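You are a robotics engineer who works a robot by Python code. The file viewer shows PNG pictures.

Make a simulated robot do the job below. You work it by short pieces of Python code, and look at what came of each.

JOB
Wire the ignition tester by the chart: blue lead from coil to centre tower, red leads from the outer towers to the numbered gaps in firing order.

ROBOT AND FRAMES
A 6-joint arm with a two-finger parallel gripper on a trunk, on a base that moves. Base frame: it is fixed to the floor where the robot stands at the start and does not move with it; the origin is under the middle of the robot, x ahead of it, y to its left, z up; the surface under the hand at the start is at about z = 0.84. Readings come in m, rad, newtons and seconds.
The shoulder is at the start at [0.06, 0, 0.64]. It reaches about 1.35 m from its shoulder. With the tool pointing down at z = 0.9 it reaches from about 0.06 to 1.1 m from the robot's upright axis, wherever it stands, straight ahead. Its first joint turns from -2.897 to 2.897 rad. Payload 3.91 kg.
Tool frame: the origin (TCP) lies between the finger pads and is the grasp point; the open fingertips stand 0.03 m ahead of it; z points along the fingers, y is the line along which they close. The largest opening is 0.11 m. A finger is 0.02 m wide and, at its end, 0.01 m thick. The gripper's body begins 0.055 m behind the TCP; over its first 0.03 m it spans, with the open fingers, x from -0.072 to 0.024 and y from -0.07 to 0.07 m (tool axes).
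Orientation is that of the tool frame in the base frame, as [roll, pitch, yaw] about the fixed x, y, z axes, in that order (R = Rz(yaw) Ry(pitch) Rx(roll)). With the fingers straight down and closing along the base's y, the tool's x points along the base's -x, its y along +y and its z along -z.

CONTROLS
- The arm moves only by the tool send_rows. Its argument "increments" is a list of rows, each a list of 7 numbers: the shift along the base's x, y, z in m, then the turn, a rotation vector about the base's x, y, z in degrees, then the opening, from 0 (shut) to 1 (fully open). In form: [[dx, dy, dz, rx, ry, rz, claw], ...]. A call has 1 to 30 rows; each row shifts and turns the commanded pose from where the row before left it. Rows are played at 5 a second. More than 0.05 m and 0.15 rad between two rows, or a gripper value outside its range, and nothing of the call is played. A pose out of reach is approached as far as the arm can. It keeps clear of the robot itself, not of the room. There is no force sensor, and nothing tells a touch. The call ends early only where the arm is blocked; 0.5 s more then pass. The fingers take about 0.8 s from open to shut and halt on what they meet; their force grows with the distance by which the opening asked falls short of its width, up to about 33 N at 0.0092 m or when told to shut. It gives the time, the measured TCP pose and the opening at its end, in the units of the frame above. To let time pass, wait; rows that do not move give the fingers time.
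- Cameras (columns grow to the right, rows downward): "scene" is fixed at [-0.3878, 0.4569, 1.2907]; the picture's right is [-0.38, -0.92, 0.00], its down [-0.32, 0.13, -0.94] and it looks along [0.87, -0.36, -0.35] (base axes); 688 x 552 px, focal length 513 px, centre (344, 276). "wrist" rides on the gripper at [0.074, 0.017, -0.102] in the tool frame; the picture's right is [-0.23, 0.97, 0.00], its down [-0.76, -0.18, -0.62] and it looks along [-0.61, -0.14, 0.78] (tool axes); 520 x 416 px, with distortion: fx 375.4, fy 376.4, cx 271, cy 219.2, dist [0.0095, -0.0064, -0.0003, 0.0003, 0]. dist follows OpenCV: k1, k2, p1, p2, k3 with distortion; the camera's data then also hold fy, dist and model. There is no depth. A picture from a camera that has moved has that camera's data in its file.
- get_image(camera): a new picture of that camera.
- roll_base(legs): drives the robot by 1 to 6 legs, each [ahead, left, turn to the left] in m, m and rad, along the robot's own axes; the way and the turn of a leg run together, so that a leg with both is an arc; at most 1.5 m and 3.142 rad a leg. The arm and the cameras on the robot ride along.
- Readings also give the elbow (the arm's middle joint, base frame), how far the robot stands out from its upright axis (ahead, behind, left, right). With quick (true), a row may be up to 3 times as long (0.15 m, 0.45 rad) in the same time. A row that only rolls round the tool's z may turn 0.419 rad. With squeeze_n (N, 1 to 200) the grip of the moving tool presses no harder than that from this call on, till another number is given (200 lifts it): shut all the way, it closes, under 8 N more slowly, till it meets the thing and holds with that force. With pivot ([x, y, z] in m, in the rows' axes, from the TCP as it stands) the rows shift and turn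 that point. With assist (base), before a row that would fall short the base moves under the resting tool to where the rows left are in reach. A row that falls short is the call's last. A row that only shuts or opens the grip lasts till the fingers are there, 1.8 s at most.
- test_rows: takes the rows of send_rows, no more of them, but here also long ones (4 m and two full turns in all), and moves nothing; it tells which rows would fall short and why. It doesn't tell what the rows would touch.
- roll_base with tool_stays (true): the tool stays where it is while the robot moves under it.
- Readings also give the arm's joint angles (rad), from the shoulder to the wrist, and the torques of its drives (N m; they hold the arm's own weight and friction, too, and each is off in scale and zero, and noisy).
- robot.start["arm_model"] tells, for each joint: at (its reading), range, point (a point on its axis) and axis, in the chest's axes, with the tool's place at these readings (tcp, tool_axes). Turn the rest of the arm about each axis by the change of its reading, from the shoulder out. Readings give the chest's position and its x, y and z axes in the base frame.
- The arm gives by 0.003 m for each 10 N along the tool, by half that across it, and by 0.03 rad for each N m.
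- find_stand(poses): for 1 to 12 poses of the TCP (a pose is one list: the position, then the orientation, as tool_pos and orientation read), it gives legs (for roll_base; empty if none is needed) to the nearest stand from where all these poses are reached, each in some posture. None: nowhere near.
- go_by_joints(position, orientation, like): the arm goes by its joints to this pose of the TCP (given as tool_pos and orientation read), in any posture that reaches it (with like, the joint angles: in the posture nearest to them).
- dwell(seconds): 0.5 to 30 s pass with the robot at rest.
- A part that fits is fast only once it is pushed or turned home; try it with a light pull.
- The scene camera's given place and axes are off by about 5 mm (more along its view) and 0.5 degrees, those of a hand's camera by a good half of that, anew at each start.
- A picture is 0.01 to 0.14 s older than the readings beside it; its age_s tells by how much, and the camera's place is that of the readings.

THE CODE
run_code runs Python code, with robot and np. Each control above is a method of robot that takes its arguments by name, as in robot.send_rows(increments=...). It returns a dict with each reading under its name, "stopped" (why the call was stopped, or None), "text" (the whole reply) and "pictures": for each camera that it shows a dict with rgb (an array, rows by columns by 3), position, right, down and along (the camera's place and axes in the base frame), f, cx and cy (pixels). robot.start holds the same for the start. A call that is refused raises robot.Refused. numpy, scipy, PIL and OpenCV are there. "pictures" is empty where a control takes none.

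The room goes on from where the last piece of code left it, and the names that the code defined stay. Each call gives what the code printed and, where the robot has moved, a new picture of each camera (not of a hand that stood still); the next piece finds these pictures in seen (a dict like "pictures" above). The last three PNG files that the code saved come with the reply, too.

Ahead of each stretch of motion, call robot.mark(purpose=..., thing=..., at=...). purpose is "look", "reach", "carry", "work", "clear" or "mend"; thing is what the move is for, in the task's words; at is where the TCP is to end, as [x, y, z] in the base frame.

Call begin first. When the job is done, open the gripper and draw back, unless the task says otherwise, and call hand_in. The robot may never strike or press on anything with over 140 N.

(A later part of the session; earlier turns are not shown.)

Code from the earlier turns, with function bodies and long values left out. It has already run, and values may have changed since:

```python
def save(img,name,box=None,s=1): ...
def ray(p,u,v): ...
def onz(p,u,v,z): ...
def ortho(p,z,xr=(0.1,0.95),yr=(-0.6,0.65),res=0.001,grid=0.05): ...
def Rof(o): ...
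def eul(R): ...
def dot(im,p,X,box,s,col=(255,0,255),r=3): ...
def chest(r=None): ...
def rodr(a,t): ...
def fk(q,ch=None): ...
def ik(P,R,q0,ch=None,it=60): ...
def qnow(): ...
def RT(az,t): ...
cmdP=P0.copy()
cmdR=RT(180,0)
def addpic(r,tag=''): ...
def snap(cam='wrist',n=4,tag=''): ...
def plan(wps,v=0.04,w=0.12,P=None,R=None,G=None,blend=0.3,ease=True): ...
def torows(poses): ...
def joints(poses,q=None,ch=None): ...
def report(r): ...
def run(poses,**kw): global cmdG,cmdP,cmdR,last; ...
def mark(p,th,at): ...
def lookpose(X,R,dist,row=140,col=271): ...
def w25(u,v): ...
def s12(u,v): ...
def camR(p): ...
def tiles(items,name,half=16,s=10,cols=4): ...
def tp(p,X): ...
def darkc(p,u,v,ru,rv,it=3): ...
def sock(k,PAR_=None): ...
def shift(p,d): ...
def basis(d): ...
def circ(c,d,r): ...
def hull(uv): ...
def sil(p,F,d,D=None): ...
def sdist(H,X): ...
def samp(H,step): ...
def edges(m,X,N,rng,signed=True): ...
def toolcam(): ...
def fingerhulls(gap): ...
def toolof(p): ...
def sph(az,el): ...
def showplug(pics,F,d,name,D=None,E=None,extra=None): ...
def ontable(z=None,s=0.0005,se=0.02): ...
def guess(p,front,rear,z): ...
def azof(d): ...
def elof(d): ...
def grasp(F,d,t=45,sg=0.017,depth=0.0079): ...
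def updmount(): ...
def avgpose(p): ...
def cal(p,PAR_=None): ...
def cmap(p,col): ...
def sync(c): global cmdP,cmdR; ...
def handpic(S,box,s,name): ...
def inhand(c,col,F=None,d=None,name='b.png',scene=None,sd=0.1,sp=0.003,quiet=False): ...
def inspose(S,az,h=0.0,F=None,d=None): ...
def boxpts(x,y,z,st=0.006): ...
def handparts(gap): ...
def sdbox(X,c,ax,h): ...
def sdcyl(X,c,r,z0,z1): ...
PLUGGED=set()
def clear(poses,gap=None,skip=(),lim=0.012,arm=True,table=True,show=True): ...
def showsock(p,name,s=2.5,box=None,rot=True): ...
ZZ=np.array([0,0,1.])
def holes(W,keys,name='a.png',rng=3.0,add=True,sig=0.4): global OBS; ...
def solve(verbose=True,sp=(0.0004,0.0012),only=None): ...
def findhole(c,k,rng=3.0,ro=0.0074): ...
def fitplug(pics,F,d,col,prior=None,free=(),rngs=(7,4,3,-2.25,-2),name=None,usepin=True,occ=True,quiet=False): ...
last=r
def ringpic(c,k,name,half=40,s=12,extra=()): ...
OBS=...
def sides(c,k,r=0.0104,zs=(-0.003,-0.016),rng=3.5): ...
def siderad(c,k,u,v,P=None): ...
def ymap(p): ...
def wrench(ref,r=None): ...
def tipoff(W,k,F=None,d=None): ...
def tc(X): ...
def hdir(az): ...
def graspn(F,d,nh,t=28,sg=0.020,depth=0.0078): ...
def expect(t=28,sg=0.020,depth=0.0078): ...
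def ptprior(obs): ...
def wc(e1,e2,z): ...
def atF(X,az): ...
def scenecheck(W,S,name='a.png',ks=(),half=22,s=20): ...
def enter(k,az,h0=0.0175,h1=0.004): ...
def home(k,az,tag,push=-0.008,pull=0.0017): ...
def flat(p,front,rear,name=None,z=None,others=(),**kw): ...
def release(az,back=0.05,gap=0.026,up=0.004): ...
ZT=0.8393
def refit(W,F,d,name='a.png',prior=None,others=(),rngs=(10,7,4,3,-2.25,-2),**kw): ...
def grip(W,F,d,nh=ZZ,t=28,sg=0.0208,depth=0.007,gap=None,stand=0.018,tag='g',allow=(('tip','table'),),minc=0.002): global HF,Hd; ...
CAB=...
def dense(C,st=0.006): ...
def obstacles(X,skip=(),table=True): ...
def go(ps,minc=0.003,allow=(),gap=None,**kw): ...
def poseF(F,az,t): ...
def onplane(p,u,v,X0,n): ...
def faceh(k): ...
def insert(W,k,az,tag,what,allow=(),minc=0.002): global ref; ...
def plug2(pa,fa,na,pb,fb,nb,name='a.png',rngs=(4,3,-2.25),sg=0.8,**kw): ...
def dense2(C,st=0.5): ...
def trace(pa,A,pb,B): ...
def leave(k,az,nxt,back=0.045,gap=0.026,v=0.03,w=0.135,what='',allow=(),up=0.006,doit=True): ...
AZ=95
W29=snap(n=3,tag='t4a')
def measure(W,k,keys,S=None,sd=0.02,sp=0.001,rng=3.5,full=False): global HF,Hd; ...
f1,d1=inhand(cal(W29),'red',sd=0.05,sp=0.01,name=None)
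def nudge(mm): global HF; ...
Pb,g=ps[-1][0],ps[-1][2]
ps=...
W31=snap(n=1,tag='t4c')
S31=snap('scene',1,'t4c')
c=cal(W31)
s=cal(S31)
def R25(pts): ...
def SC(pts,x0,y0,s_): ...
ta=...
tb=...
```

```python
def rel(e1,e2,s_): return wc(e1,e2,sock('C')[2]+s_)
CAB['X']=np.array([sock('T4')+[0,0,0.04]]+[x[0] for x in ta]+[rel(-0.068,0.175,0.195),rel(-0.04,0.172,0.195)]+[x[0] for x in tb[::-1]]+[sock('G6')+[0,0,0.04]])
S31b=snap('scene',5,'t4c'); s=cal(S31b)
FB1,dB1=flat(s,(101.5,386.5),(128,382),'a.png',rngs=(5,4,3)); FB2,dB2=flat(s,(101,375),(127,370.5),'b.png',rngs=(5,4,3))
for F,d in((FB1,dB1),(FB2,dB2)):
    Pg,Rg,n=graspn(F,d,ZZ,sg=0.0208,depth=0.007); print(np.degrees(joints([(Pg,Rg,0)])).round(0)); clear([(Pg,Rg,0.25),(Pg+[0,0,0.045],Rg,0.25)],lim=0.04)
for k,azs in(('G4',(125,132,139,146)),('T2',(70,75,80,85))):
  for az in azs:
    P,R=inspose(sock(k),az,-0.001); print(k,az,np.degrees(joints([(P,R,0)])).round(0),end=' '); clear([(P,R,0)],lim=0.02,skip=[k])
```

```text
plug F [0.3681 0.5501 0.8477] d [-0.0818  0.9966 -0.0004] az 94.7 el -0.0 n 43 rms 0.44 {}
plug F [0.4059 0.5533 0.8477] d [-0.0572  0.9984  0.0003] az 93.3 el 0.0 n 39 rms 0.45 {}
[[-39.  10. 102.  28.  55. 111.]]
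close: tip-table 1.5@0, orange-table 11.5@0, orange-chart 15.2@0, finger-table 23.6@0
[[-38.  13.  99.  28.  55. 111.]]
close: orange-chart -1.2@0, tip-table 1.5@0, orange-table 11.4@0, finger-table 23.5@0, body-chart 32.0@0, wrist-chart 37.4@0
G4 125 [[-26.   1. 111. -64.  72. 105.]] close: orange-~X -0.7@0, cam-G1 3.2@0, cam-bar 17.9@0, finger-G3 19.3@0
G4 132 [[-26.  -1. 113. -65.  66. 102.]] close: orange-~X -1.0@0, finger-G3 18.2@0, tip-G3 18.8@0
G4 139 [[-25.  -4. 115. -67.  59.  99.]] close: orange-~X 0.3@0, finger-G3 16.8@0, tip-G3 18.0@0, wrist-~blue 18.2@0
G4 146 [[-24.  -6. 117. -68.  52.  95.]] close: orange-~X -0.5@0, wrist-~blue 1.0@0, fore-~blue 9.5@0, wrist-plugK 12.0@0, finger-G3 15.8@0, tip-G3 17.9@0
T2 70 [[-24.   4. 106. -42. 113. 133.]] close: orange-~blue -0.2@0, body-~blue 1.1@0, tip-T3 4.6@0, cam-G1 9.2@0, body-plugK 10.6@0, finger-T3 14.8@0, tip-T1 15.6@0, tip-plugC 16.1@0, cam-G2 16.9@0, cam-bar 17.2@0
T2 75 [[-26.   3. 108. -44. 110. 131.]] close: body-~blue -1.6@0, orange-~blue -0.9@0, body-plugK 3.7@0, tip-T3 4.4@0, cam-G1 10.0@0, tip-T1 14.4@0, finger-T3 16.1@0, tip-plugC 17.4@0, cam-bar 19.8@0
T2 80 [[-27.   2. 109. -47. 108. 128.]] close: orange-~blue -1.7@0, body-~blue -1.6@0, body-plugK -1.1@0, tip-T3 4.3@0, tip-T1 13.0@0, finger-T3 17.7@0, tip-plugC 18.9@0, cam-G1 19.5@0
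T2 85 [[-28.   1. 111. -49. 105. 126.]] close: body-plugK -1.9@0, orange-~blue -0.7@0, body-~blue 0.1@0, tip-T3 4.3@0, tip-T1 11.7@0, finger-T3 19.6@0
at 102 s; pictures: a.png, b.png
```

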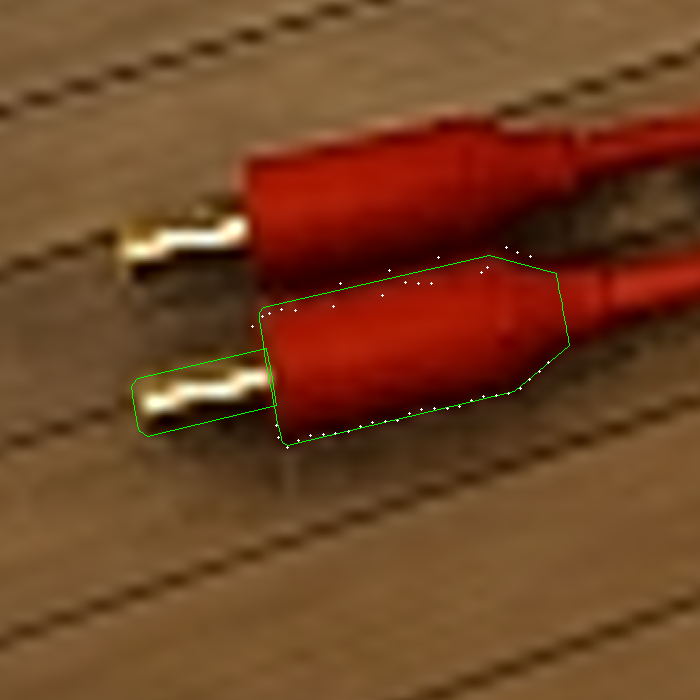

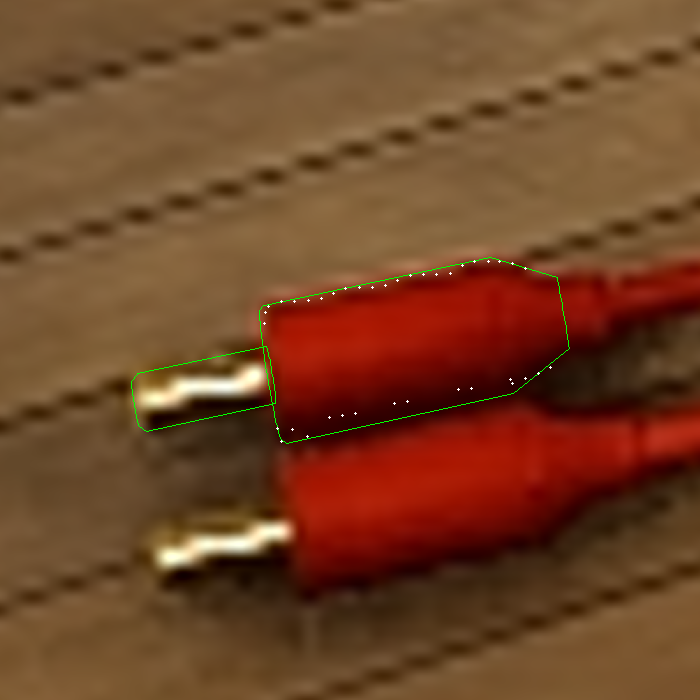

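```python
dB1=hdir(93.5)
Pg,Rg,n=graspn(FB1,dB1,ZZ,sg=0.0208,depth=0.007); pre=Pg+[0,0,0.045]; g2=0.028/0.11
ps=plan([(np.array([0.335,0.44,1.03]),RT(98,-12),g2),(pre+[-0.008,-0.005,0.04],RT(95,20),g2),(pre,Rg,g2)],v=0.035,w=0.13)
clear(ps,lim=0.04)
mark('reach','red lead for gap 4, first plug',Pg); go(ps)
W32=snap(tag='b1p'); FB1,dB1=refit(W32,FB1,dB1)
Pg,Rg,n=graspn(FB1,dB1,ZZ,sg=0.0208,depth=0.008); clear([(Pg,Rg,0.25)],lim=0.04)
```

```text
close: orange-chart 36.9@11
close: 
t 104.9 stopped None pos [0.3676 0.5237 0.9169] err mm [-2.  -0.6  0.4] rot err deg [-0.05  0.18  0.16] gap 0.028 q [-39.   8.  99.  27.  58. 115.]
plug F [0.3646 0.5497 0.8476] d [-0.0884  0.9961 -0.0024] az 95.1 el -0.1 n 185 rms 0.28 {}
close: tip-table 0.4@0, orange-table 10.7@0, orange-chart 17.2@0, finger-table 22.5@0
at 105 s; pictures: scene, wrist, a.png
```

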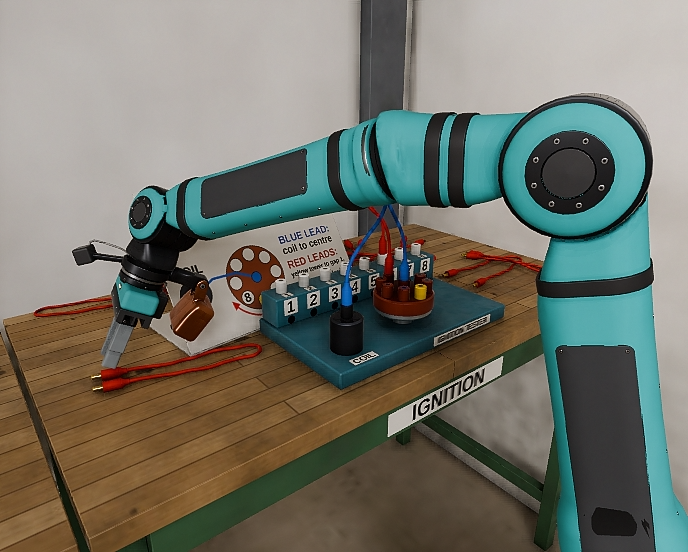

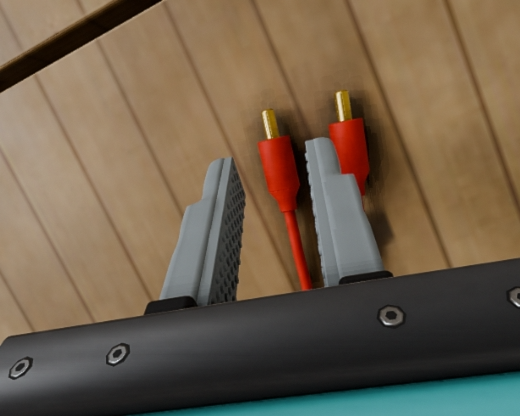

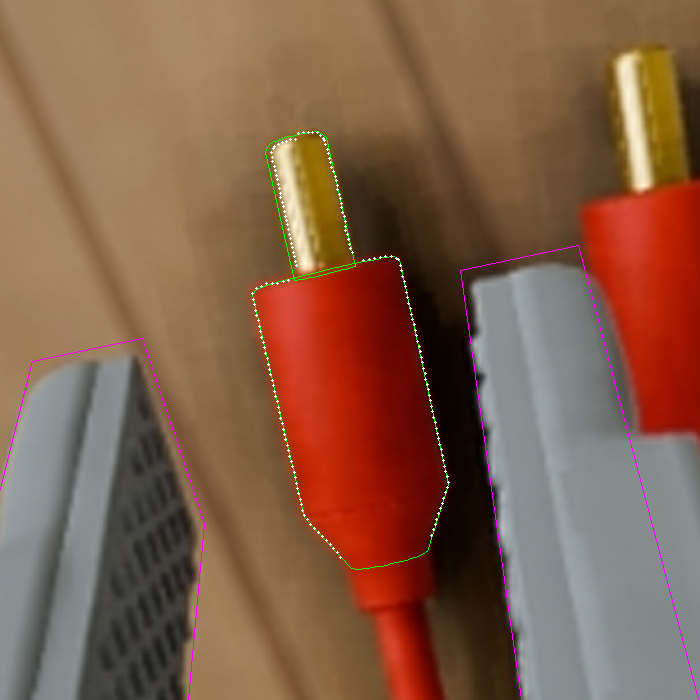

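```python
W33=grip(W32,FB1,dB1,depth=0.0076,sg=0.0212,tag='b1g')
assert last['finger_gap']>0.0145
ps=plan([(cmdP+[-0.004,0,0.04],RT(96,24),0),(*poseF([0.31,0.50,1.02],102,-12),0),(*poseF([0.25,0.41,1.06],115,-40),0),(*poseF([0.33,0.29,1.02],130,-56),0)],v=0.022,w=0.1)
print(np.degrees(joints(ps)).round(0)[[0,-1]])
mark('carry','red lead for gap 4, first plug',inspose(sock('G4'),138,0)[0]); r=go(ps,allow=[('tip','table')])
W34=snap(n=1,tag='b1c'); S34=snap('scene',1,'b1c'); save(S34['rgb'],'c.png',(80,130,420,450),4)
```

```text
sync [-1.2 -1.1  0.8] [-0.05  0.15  0.18]
close: tip-table 0.8@4, orange-table 11.1@4
t 106.8 stopped None pos [0.3684 0.5242 0.8705] err mm [ 1.5  0.5 -0.4] rot err deg [ 0.09  0.04 -0.23] gap 0.0154 q [-39.  10. 102.  28.  54. 111.]
force [2.2 2.  3.5]
expect [0.0123 0.     0.0327]
plug F [0.3666 0.5505 0.8459] d [-0.0847  0.9955 -0.0413] az 94.9 el -2.4 n 117 rms 0.39 {}
in hand F [ 0.0113 -0.0002  0.0346] d [ 0.863  -0.0008  0.5052] angle 30.3 tip [ 0.0241 -0.0002  0.0421]
[[-40.  10. 101.  27.  56. 112.]
 [-51.  -3. 105. -54.  92. 106.]]
close: tip-table 11.6@0
t 111.7 stopped None pos [0.3176 0.3101 1.0489] err mm [1.8 2.8 0.2] rot err deg [ 0.2   0.24 -0.13] gap 0.0154 q [-51.  -3. 105. -54.  93. 107.]
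at 112 s; pictures: scene, wrist, b.png, c.png
```

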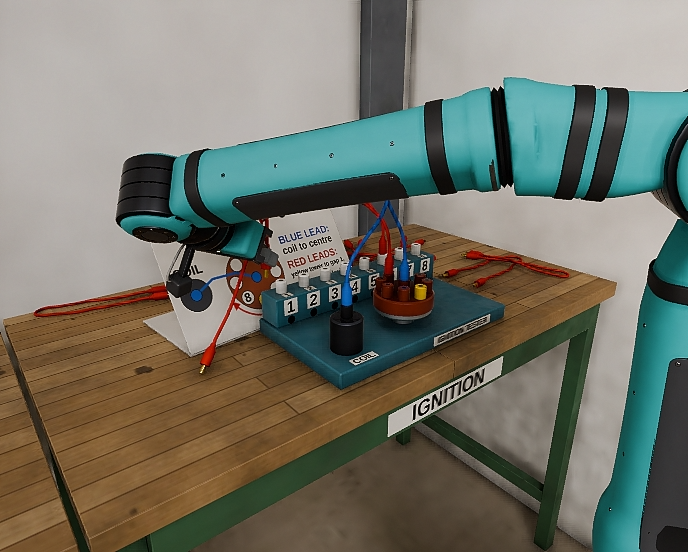

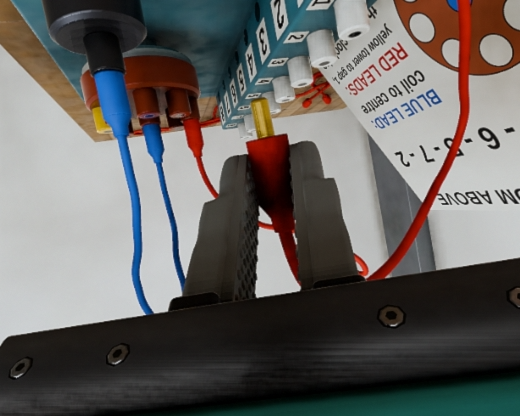

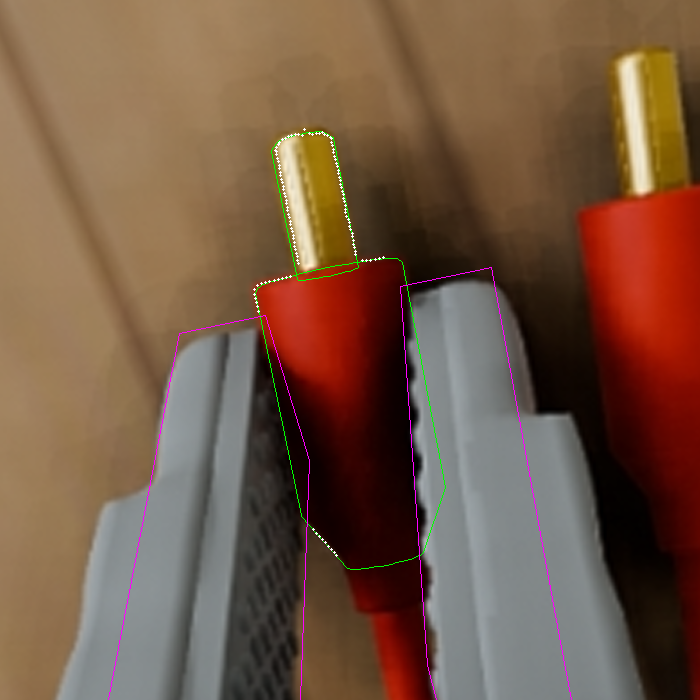

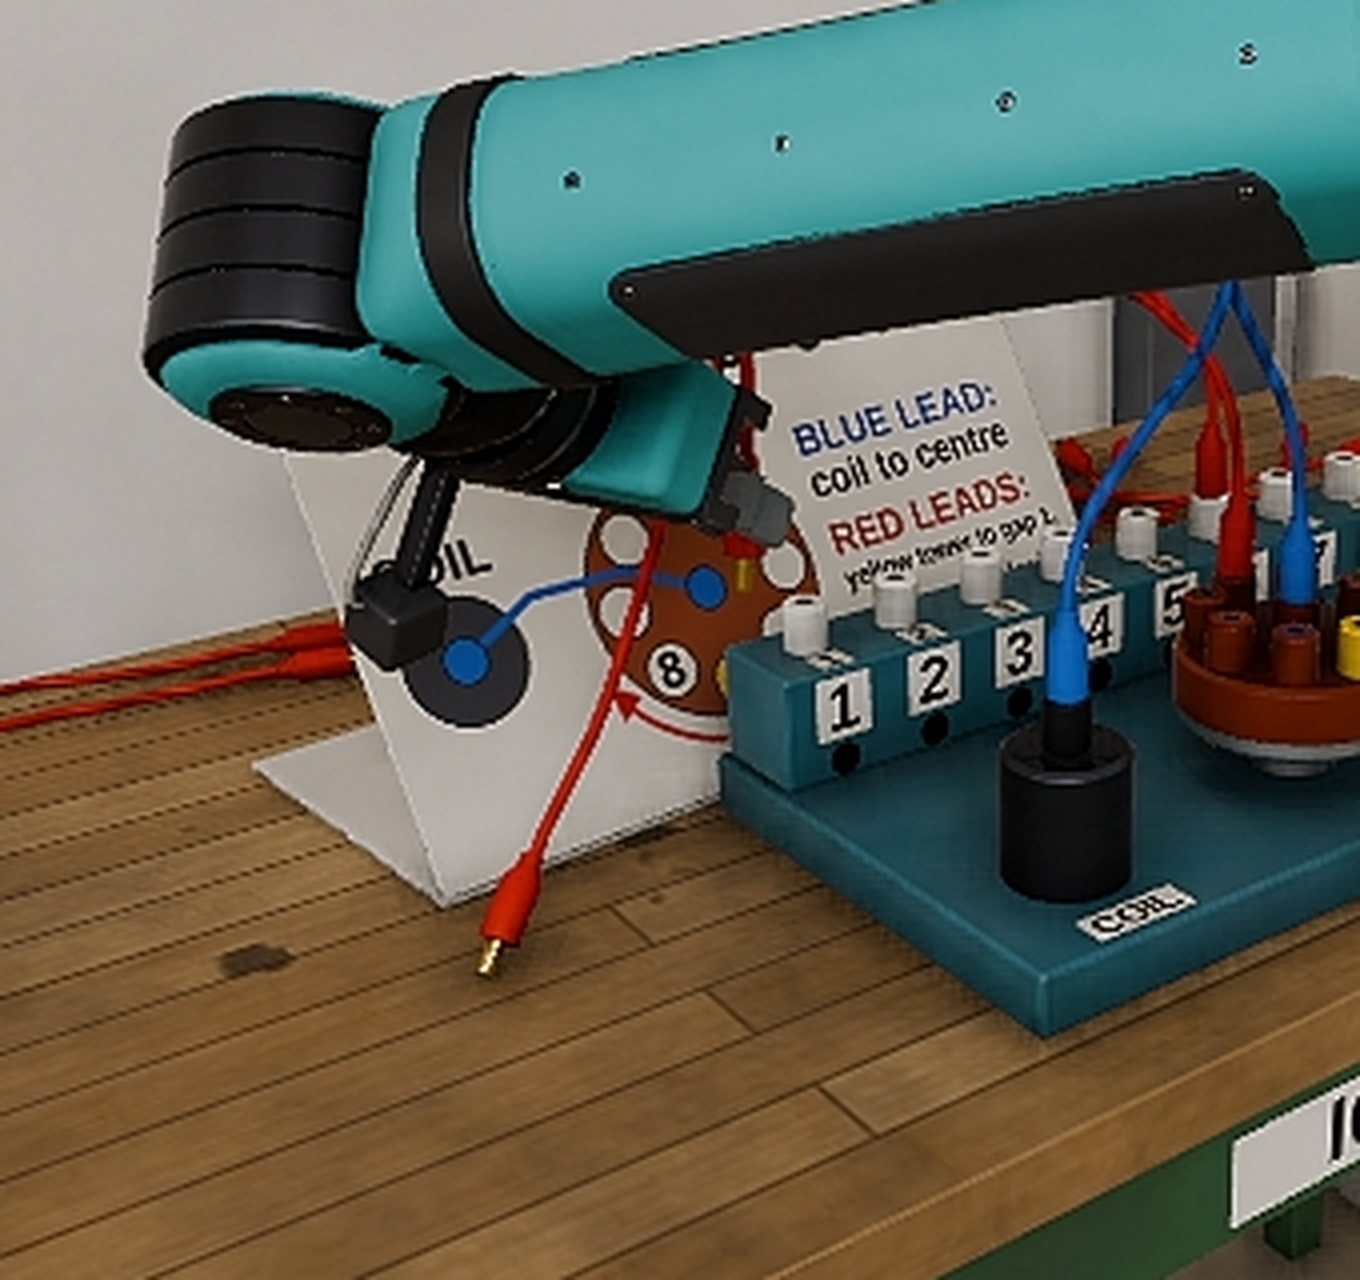

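```python
HF,Hd=inhand(cal(W34),'red',F=np.array([0.012,0,0.033]),d=np.array([0.883,0,0.469]),sd=0.02,sp=0.002,name=None)
AZ=138
Ph,Rh=inspose(sock('G4'),AZ,0.030)
ps=plan([(*poseF(wc(-0.15,0.095,0.995),134,-61),0),(Ph+hdir(AZ)*0.025+[0,0,0.006],Rh,0),(Ph,Rh,0)],v=0.02,w=0.1)
r=go(ps)
W35=snap(n=3,tag='g4a'); S35=snap('scene',3,'g4a'); showsock(cal(W35),'b.png'); save(S35['rgb'],'c.png',(200,130,450,390),5)
```

```text
plug F [0.3313 0.295  1.0204] d [-0.0758  0.0863 -0.9934] az 131.3 el -83.4 n 127 rms 0.20 {}
in hand F [ 0.0125 -0.      0.0329] d [ 0.8858 -0.0017  0.4641] angle 27.7 tip [ 0.0257 -0.0001  0.0398]
close: orange-~X -2.2@13
t 115.8 stopped None pos [0.4751 0.1134 1.0029] err mm [ 0.7  1.  -1.6] rot err deg [ 0.26  0.17 -0.27] gap 0.0154 q [-26.  -4. 113. -68.  62.  98.]
at 116 s; pictures: scene, wrist, b.png, c.png
```

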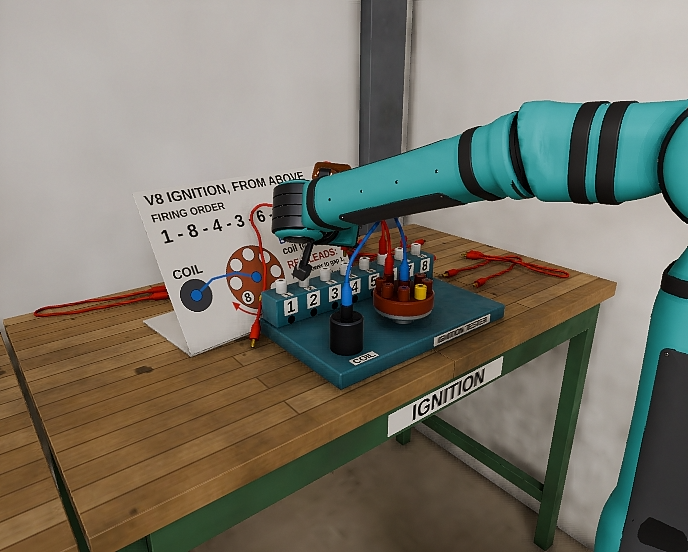

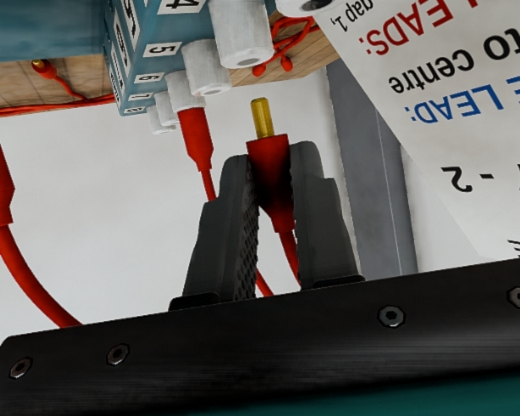

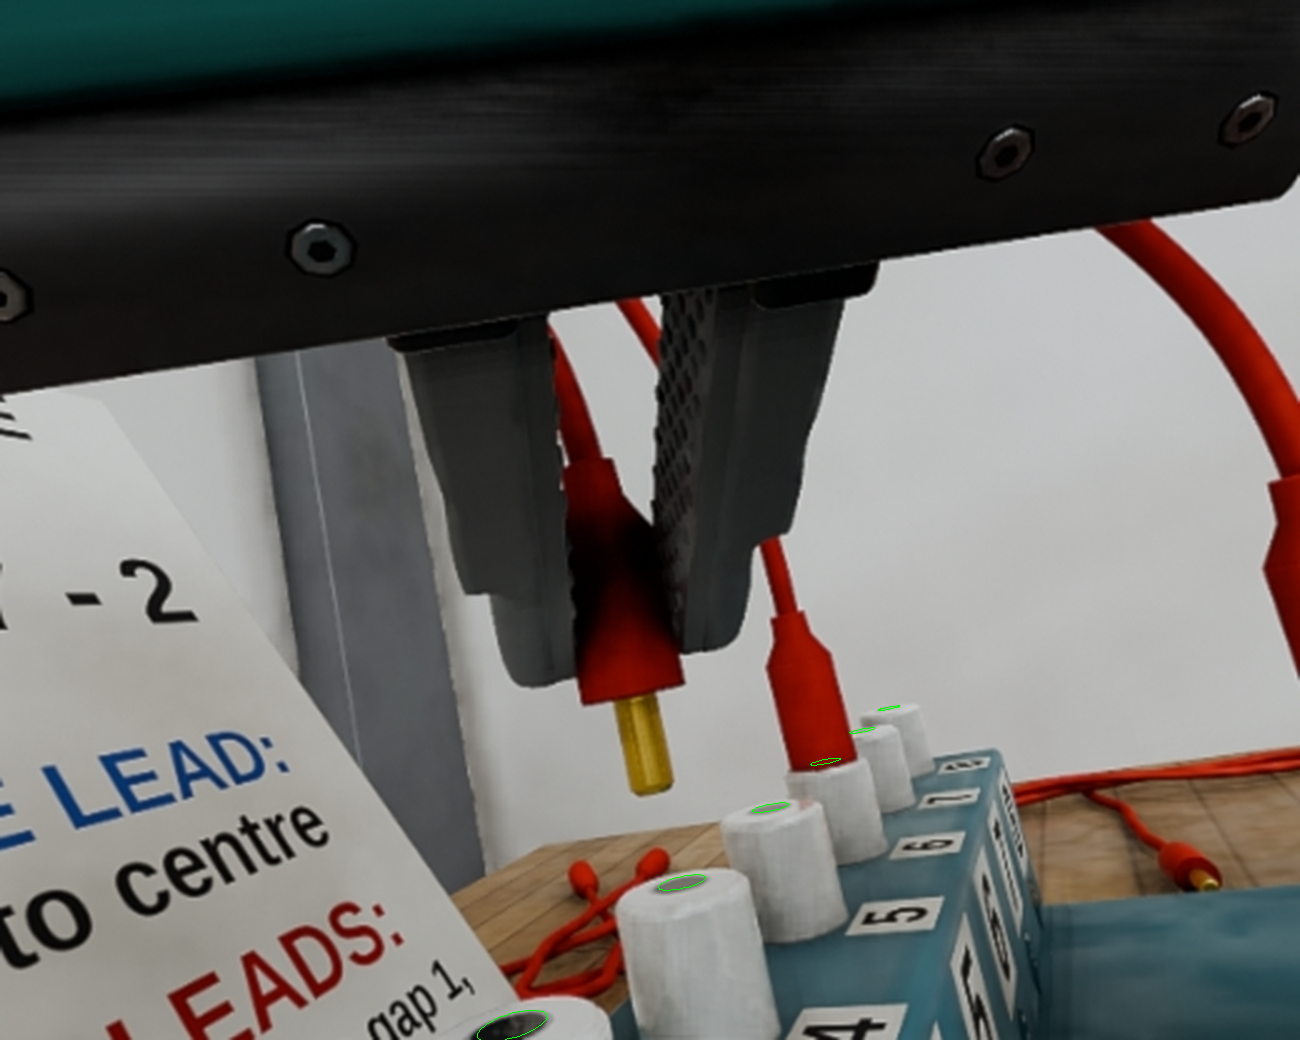

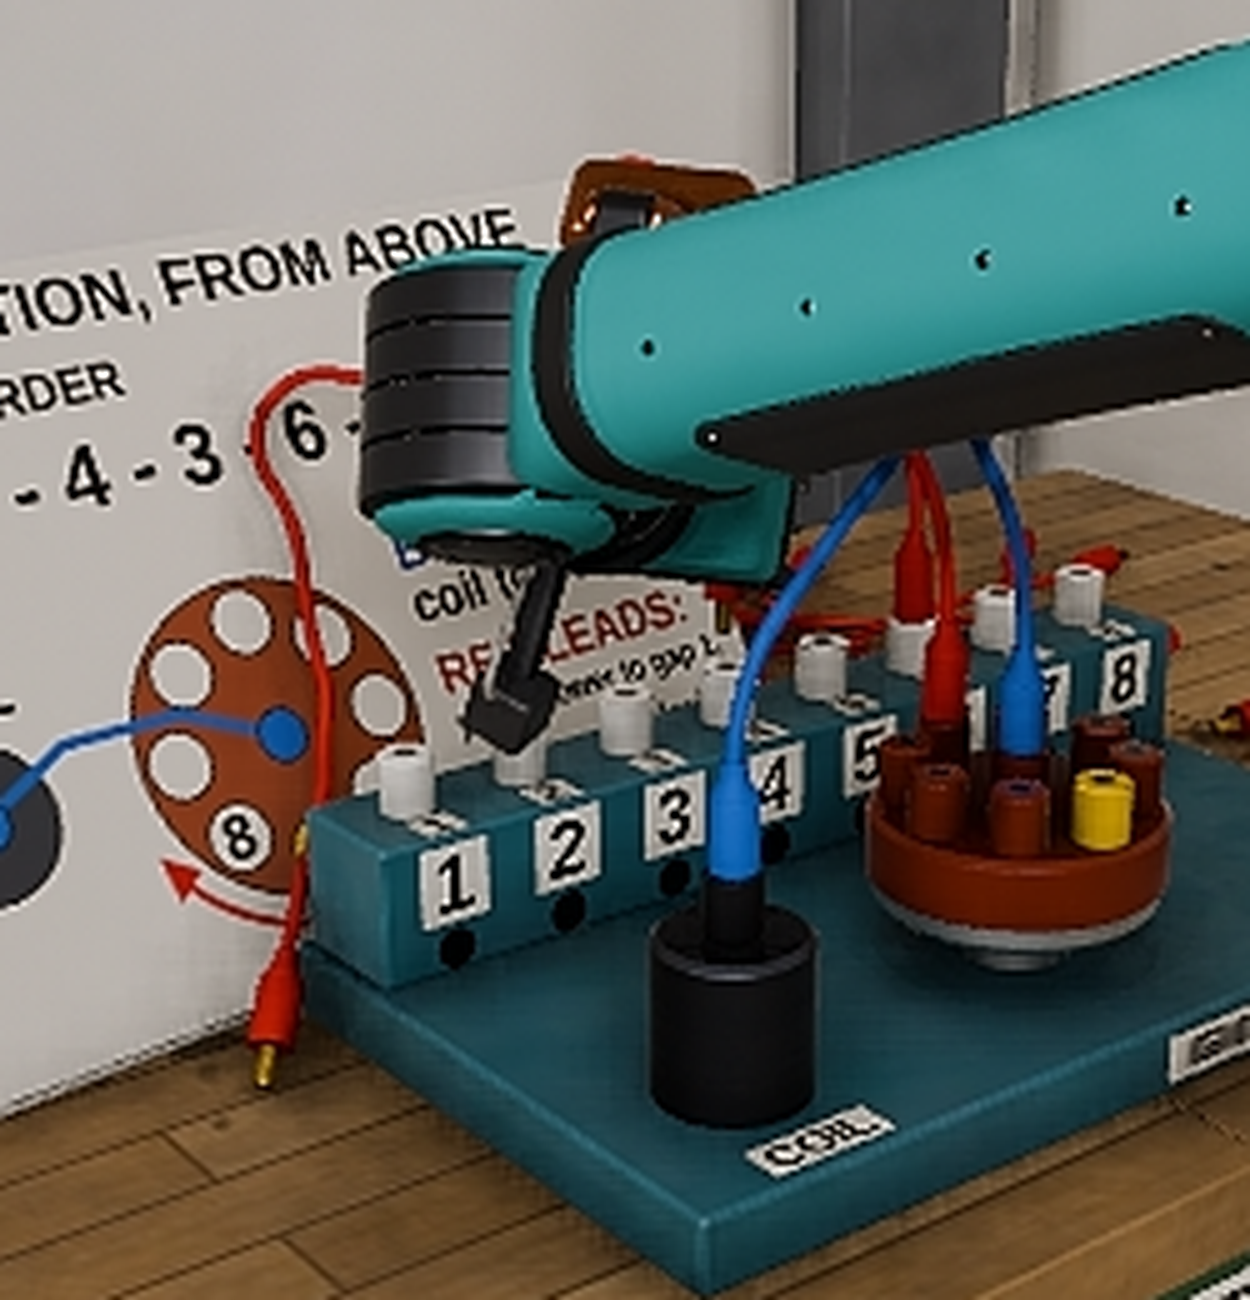

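```python
measure(W35,'G4',['G3','G4','G5'],S35,sd=0.03,sp=0.005)
```

```text
G3 [ 2.9 -2.7] 0.49; G4 [ 0.9 -1.1] 0.02; G5 [ 1.5 -0.8] 0.17; 
wrist g4a G3(-0.2,0.3) G4(0.7,-0.2) G5(-0.4,-0.1)
c_g4a [-0.0006  0.0003  0.0007  0.0002 -0.0007  0.0001] +- [0.2 0.2 0.4 1.  1.1 1.2]
plug F [0.4925 0.097  0.9771] d [-0.0046  0.0077 -1.    ] az 120.6 el -89.5 n 128 rms 0.09 {}
in hand F [ 0.0126 -0.      0.0327] d [ 0.8875 -0.0008  0.4609] angle 27.4 tip [ 0.0258 -0.      0.0396]
G4 tip - hole mm [ 0.7  0.3 14.1] face z 29.0 axis [-0.005  0.008 -1.   ]
at 116 s; pictures: a.png, b.png, c.png
```

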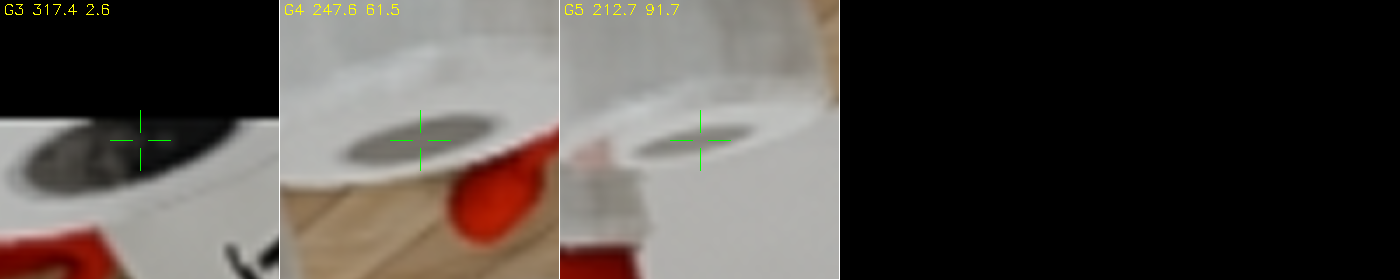

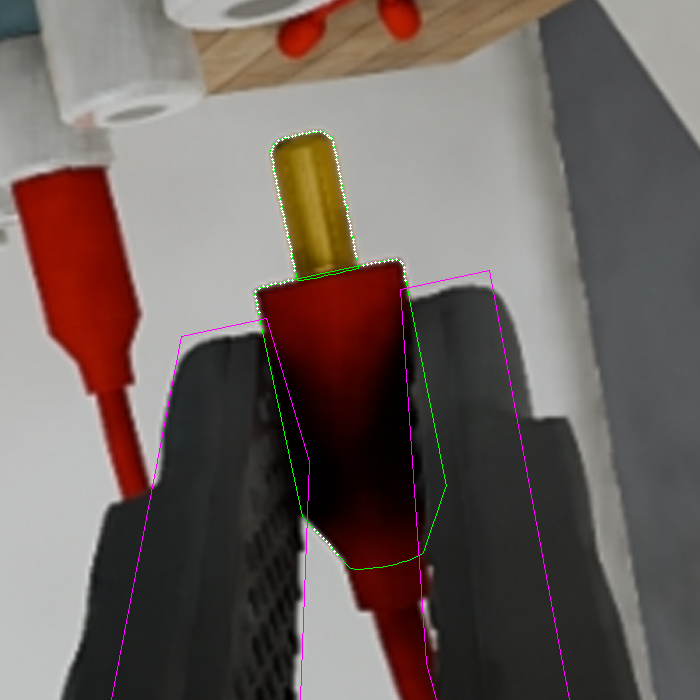

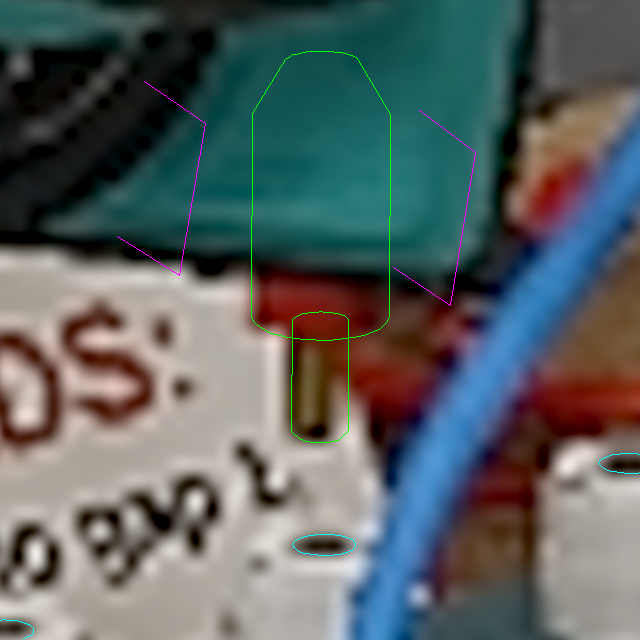

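```python
def fixobs(W,k,u,v,sig=0.5):
    global OBS
    OBS=[o for o in OBS if not(o[0] is W and o[1]==k)]
    if u is not None: OBS.append((W,k,u,v,sig))
fixobs(W35,'G3',316.1,3.0,0.8); fixobs(W35,'G5',211.85,91.8); solve(1,only=['c_g4a']); tipoff(W35,'G4')
W36=insert(W35,'G4',AZ,'g4b','red lead into gap 4')
S36=snap('scene',3,'g4b'); save(S36['rgb'],'c.png',(200,130,450,390),5)
```

```text
wrist g4a G4(-0.0,-0.0) G3(-0.2,0.6) G5(-0.0,-0.2)
c_g4a [-0.0003  0.0003  0.0002 -0.0002 -0.0004 -0.    ] +- [0.2 0.2 0.4 1.1 1.1 1.2]
G4 tip - hole mm [ 0.7  0.8 14.2] face z 29.1 axis [-0.004  0.007 -1.   ]
sync [ 0.9  0.6 -0.8] [ 0.24  0.14 -0.29]
close: orange-~X -1.6@5, tip-G4 7.9@7
t 118.6 stopped None pos [0.4748 0.1128 0.9802] err mm [0.4 0.4 1.8] rot err deg [-0.16 -0.18  0.11] gap 0.0154 q [-26.  -4. 115. -70.  61. 101.]
force [ 0.7 -4.6  4. ] face mm 5.9
t 119.7 stopped None pos [0.4745 0.112  0.9727] err mm [ 0.1 -0.4  6.3] rot err deg [-0.39 -0.74  0.17] gap 0.0154 q [-26.  -3. 116. -71.  61. 103.]
force [ 2.1 -5.1 19.1]
G4 tip - hole mm [  0.7  -0.5 -15.3] face z -0.4 axis [ 0.014 -0.008 -1.   ]
t 120.4 stopped None pos [0.4751 0.1119 0.9732] err mm [ 0.7 -0.5 -2.9] rot err deg [0.   0.21 0.13] gap 0.0154 q [-26.  -3. 116. -70.  61. 101.]
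force [-2.1 -3.8 -6.3]
G4 tip - hole mm [  0.7  -0.1 -15.4] face z -0.5 axis [-0.003  0.    -1.   ]
at 120 s; pictures: scene, wrist, b.png, c.png
```

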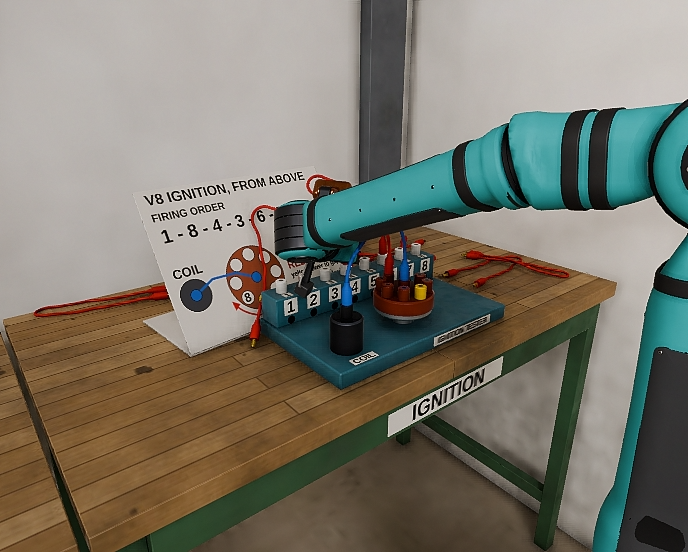

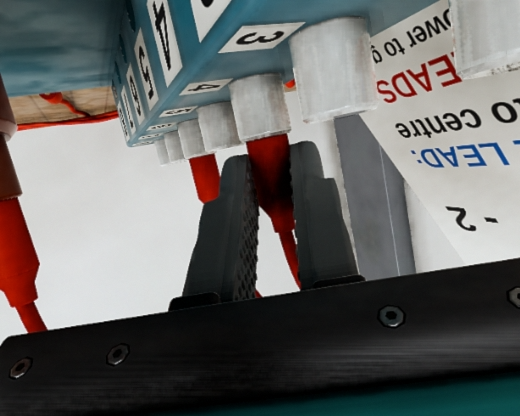

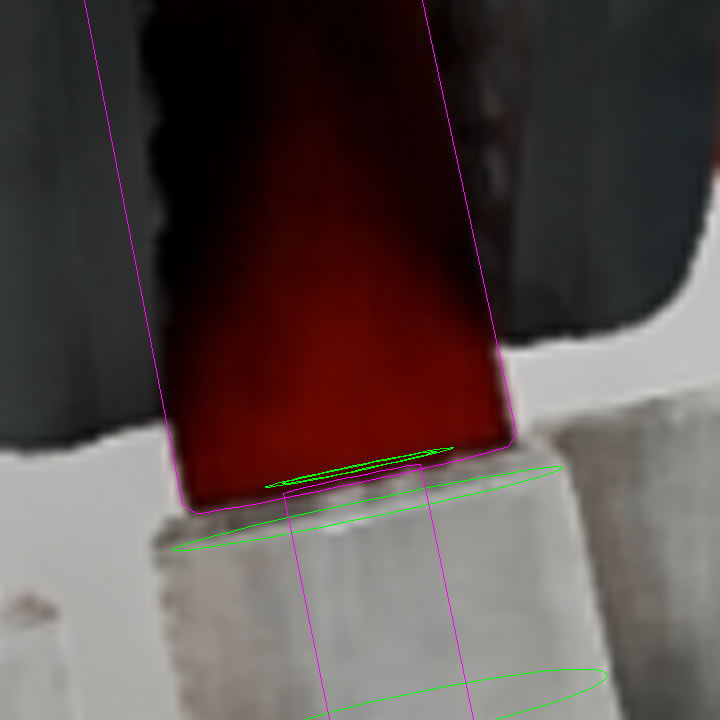

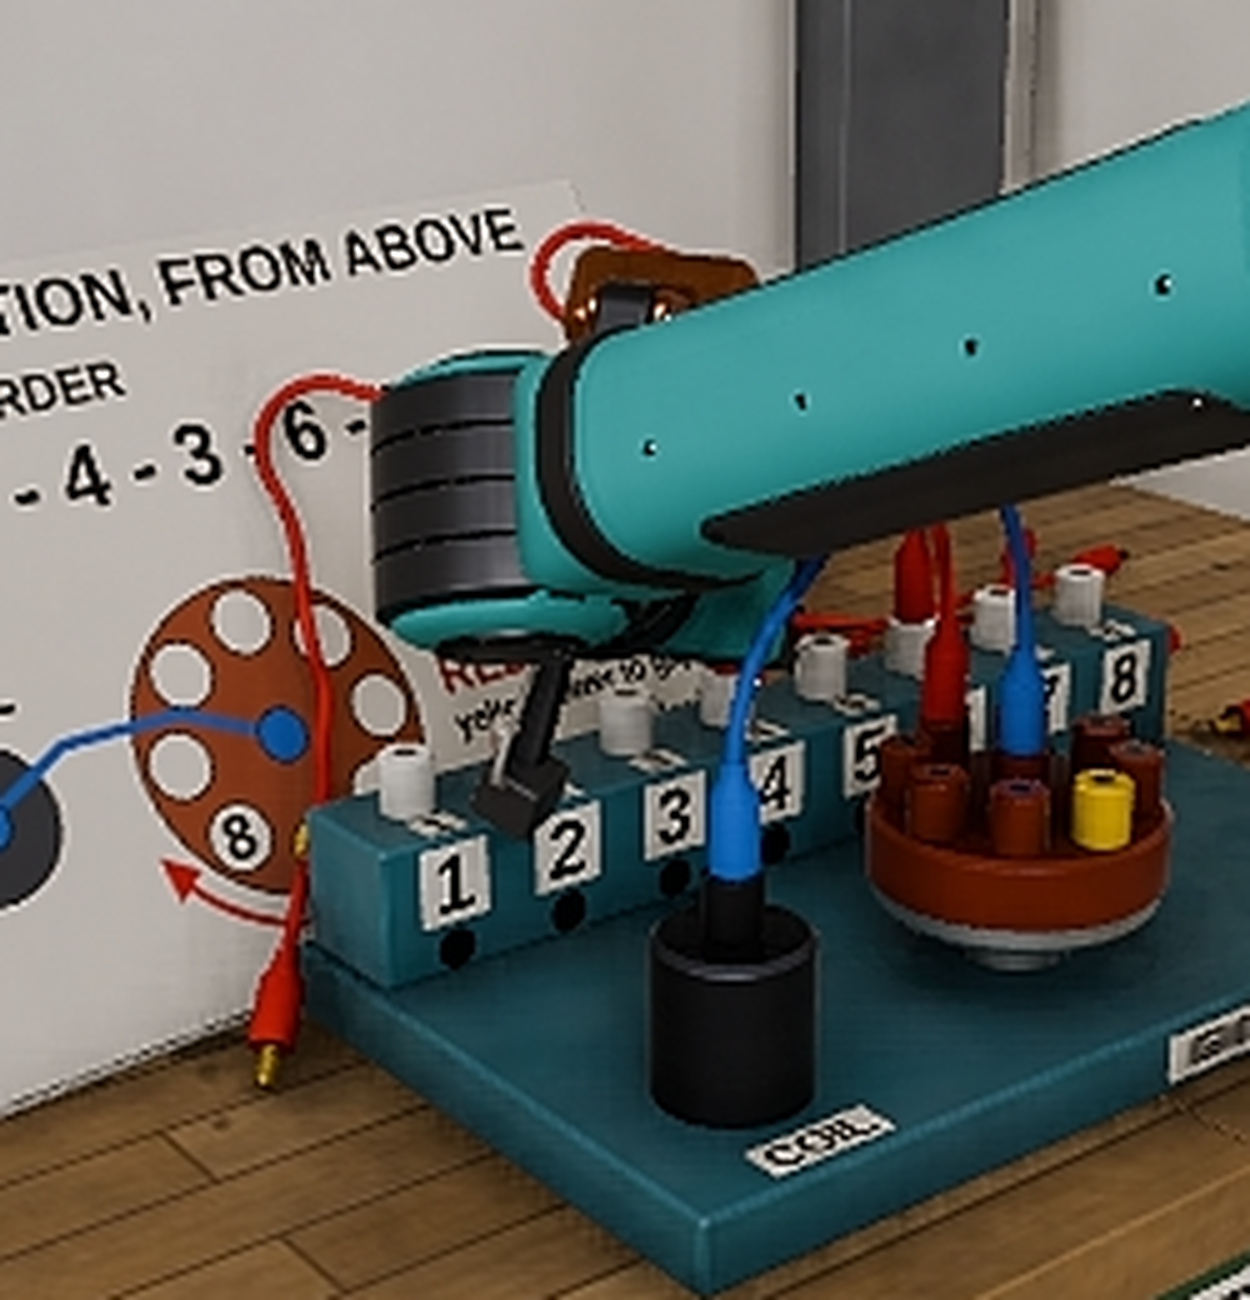

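```python
PLUGGED.add('G4'); s=cal(S36)
def standing(s,tip,neck,z,which=1):
    T=onz(s,*tip,z); o,dd=ray(s,*neck); L=0.054; b=(T-o)@dd; h2=L*L-(np.linalg.norm(T-o)**2-b*b); B=o+dd*(b+which*np.sqrt(max(h2,0)))
    d=(T-B)/np.linalg.norm(T-B); return T-d*0.015,d
for w in(1,-1):
    F2,d2=standing(s,(252.3,346.3),(257.5,320),ZT+0.0015,w); print(F2,d2,tc(F2),azof(d2),elof(d2))
F2,d2=standing(s,(252.3,346.3),(257.5,320),ZT+0.0015,1)
showplug([s],F2,d2,'a.png')
for az in(120,135,150):
    Pg,Rg,n=graspn(F2,d2,hdir(az),sg=0.021,depth=0.008); print(az,n,np.degrees(joints([(Pg,Rg,0)])).round(0)); clear([(Pg,Rg,0.3),(Pg+n*0.045,Rg,0.3)],lim=0.035)
```

```text
[0.4313 0.3004 0.8494] [-0.7254  0.3823 -0.5724] [-0.238  0.138 -0.101] 152.21253601838325 -34.91780287576673
[0.419  0.303  0.8554] [ 0.0964  0.2133 -0.9722] [-0.243  0.127 -0.095] 65.68347478001259 -76.46115937126461
120 [0.0045 0.8342 0.5514] [[-32.  21.  89. -17. 107.  87.]]
close: fore-chart -51.9@0, tip-table -3.3@0, finger-chart -2.0@1, wrist-chart -2.0@0, body-chart -2.0@1, orange-chart -2.0@1, cam-chart 1.3@0, tip-chart 5.2@1, tip-base 10.0@0, finger-table 12.0@0, tip-bar 16.0@0, finger-bar 25.8@0, orange-bar 26.5@0, finger-base 27.0@0, orange-G1 28.0@0
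135 [-0.2235  0.6558  0.7211] [[-32.  15.  94. -15.  91.  77.]]
close: orange-chart -2.0@1, body-chart -1.9@0, tip-table 2.6@0, tip-base 4.1@0, wrist-chart 4.9@0, finger-chart 6.4@0, tip-chart 7.9@0, tip-bar 10.2@0, orange-G1 12.2@0, fore-chart 14.1@0, finger-bar 16.1@0, orange-bar 19.9@0, finger-base 21.2@0, finger-table 22.9@0, body-G1 29.2@0, body-bar 34.5@0
150 [-0.4738  0.3258  0.8181] [[-29.   7. 102.  -8.  70.  62.]]
close: orange-chart -1.9@0, tip-base -0.4@0, finger-bar 4.6@0, orange-G1 5.8@0, tip-bar 7.0@0, finger-base 9.5@0, tip-chart 10.5@0, orange-bar 10.6@0, body-G1 11.3@0, tip-table 11.5@0, body-bar 18.1@0, finger-chart 18.2@0, body-chart 18.4@0, finger-G1 22.5@0, orange-G2 27.5@0
at 120 s; pictures: a.png
```

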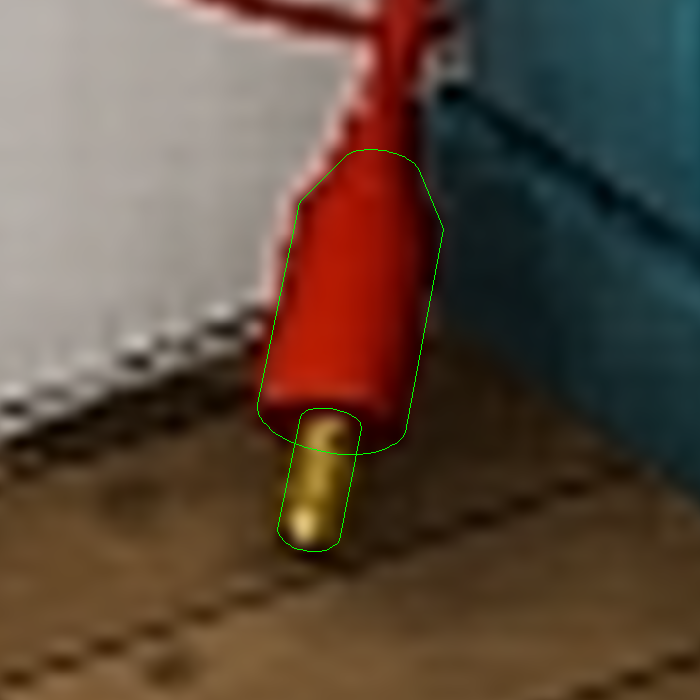

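```python
ps=leave('G4',AZ,None,back=0.05); Pb,g=ps[-1][0],ps[-1][2]
ps+=plan([(Pb+hdir(130)*0.07+[0,0,0.015],cmdR,g)],P=Pb,G=g,v=0.03,ease=False)
Pg,Rg,n=graspn(F2,d2,hdir(158),t=20,sg=0.021,depth=0.008); pre=Pg+n*0.11; g2=0.03/0.11
ps+=plan([(np.array([0.365,0.275,1.01]),RT(140,-40),g2),(pre,Rg,g2)],P=ps[-1][0],R=ps[-1][1],G=g,v=0.03,w=0.12,ease=False)
print(pre,n); clear(ps,lim=0.03)
mark('reach','red lead from gap 4, second plug',Pg); go(ps,allow=[('tip','plugG4'),('tip','G4')])
W37=snap(n=2,tag='b2l'); S37=snap('scene',2,'b2l'); showplug([cal(W37),cal(S37)],F2,d2,'a.png')
```

```text
[0.3698 0.3066 0.9693] [-0.5799  0.1085  0.8074]
close: orange-~X -1.3@0, tip-plugG4 -0.8@0, tip-G4 4.4@0, body-plugK 8.3@6, tip-G3 8.9@4, body-~blue 9.2@5, finger-plugG4 9.3@0, finger-G3 17.4@2, wrist-~blue 20.0@0, finger-G4 21.9@0, fore-~blue 23.1@0, tip-G2 24.2@6, wrist-plugK 24.5@0, cam-bar 26.6@0, finger-G2 27.5@5, tip-bar 29.5@1
close: orange-~X -1.3@0, tip-plugG4 -0.8@0, tip-G4 4.4@0, body-plugK 8.3@6, tip-G3 8.9@4, body-~blue 9.2@5, finger-plugG4 9.3@0
t 125.0 stopped None pos [0.3694 0.3089 0.9704] err mm [-0.4  2.3  1.1] rot err deg [ 0.27 -0.32 -0.15] gap 0.0307 q [-34.  -5. 107.  -9.  63.  60.]
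at 125 s; pictures: scene, wrist, a.png
```

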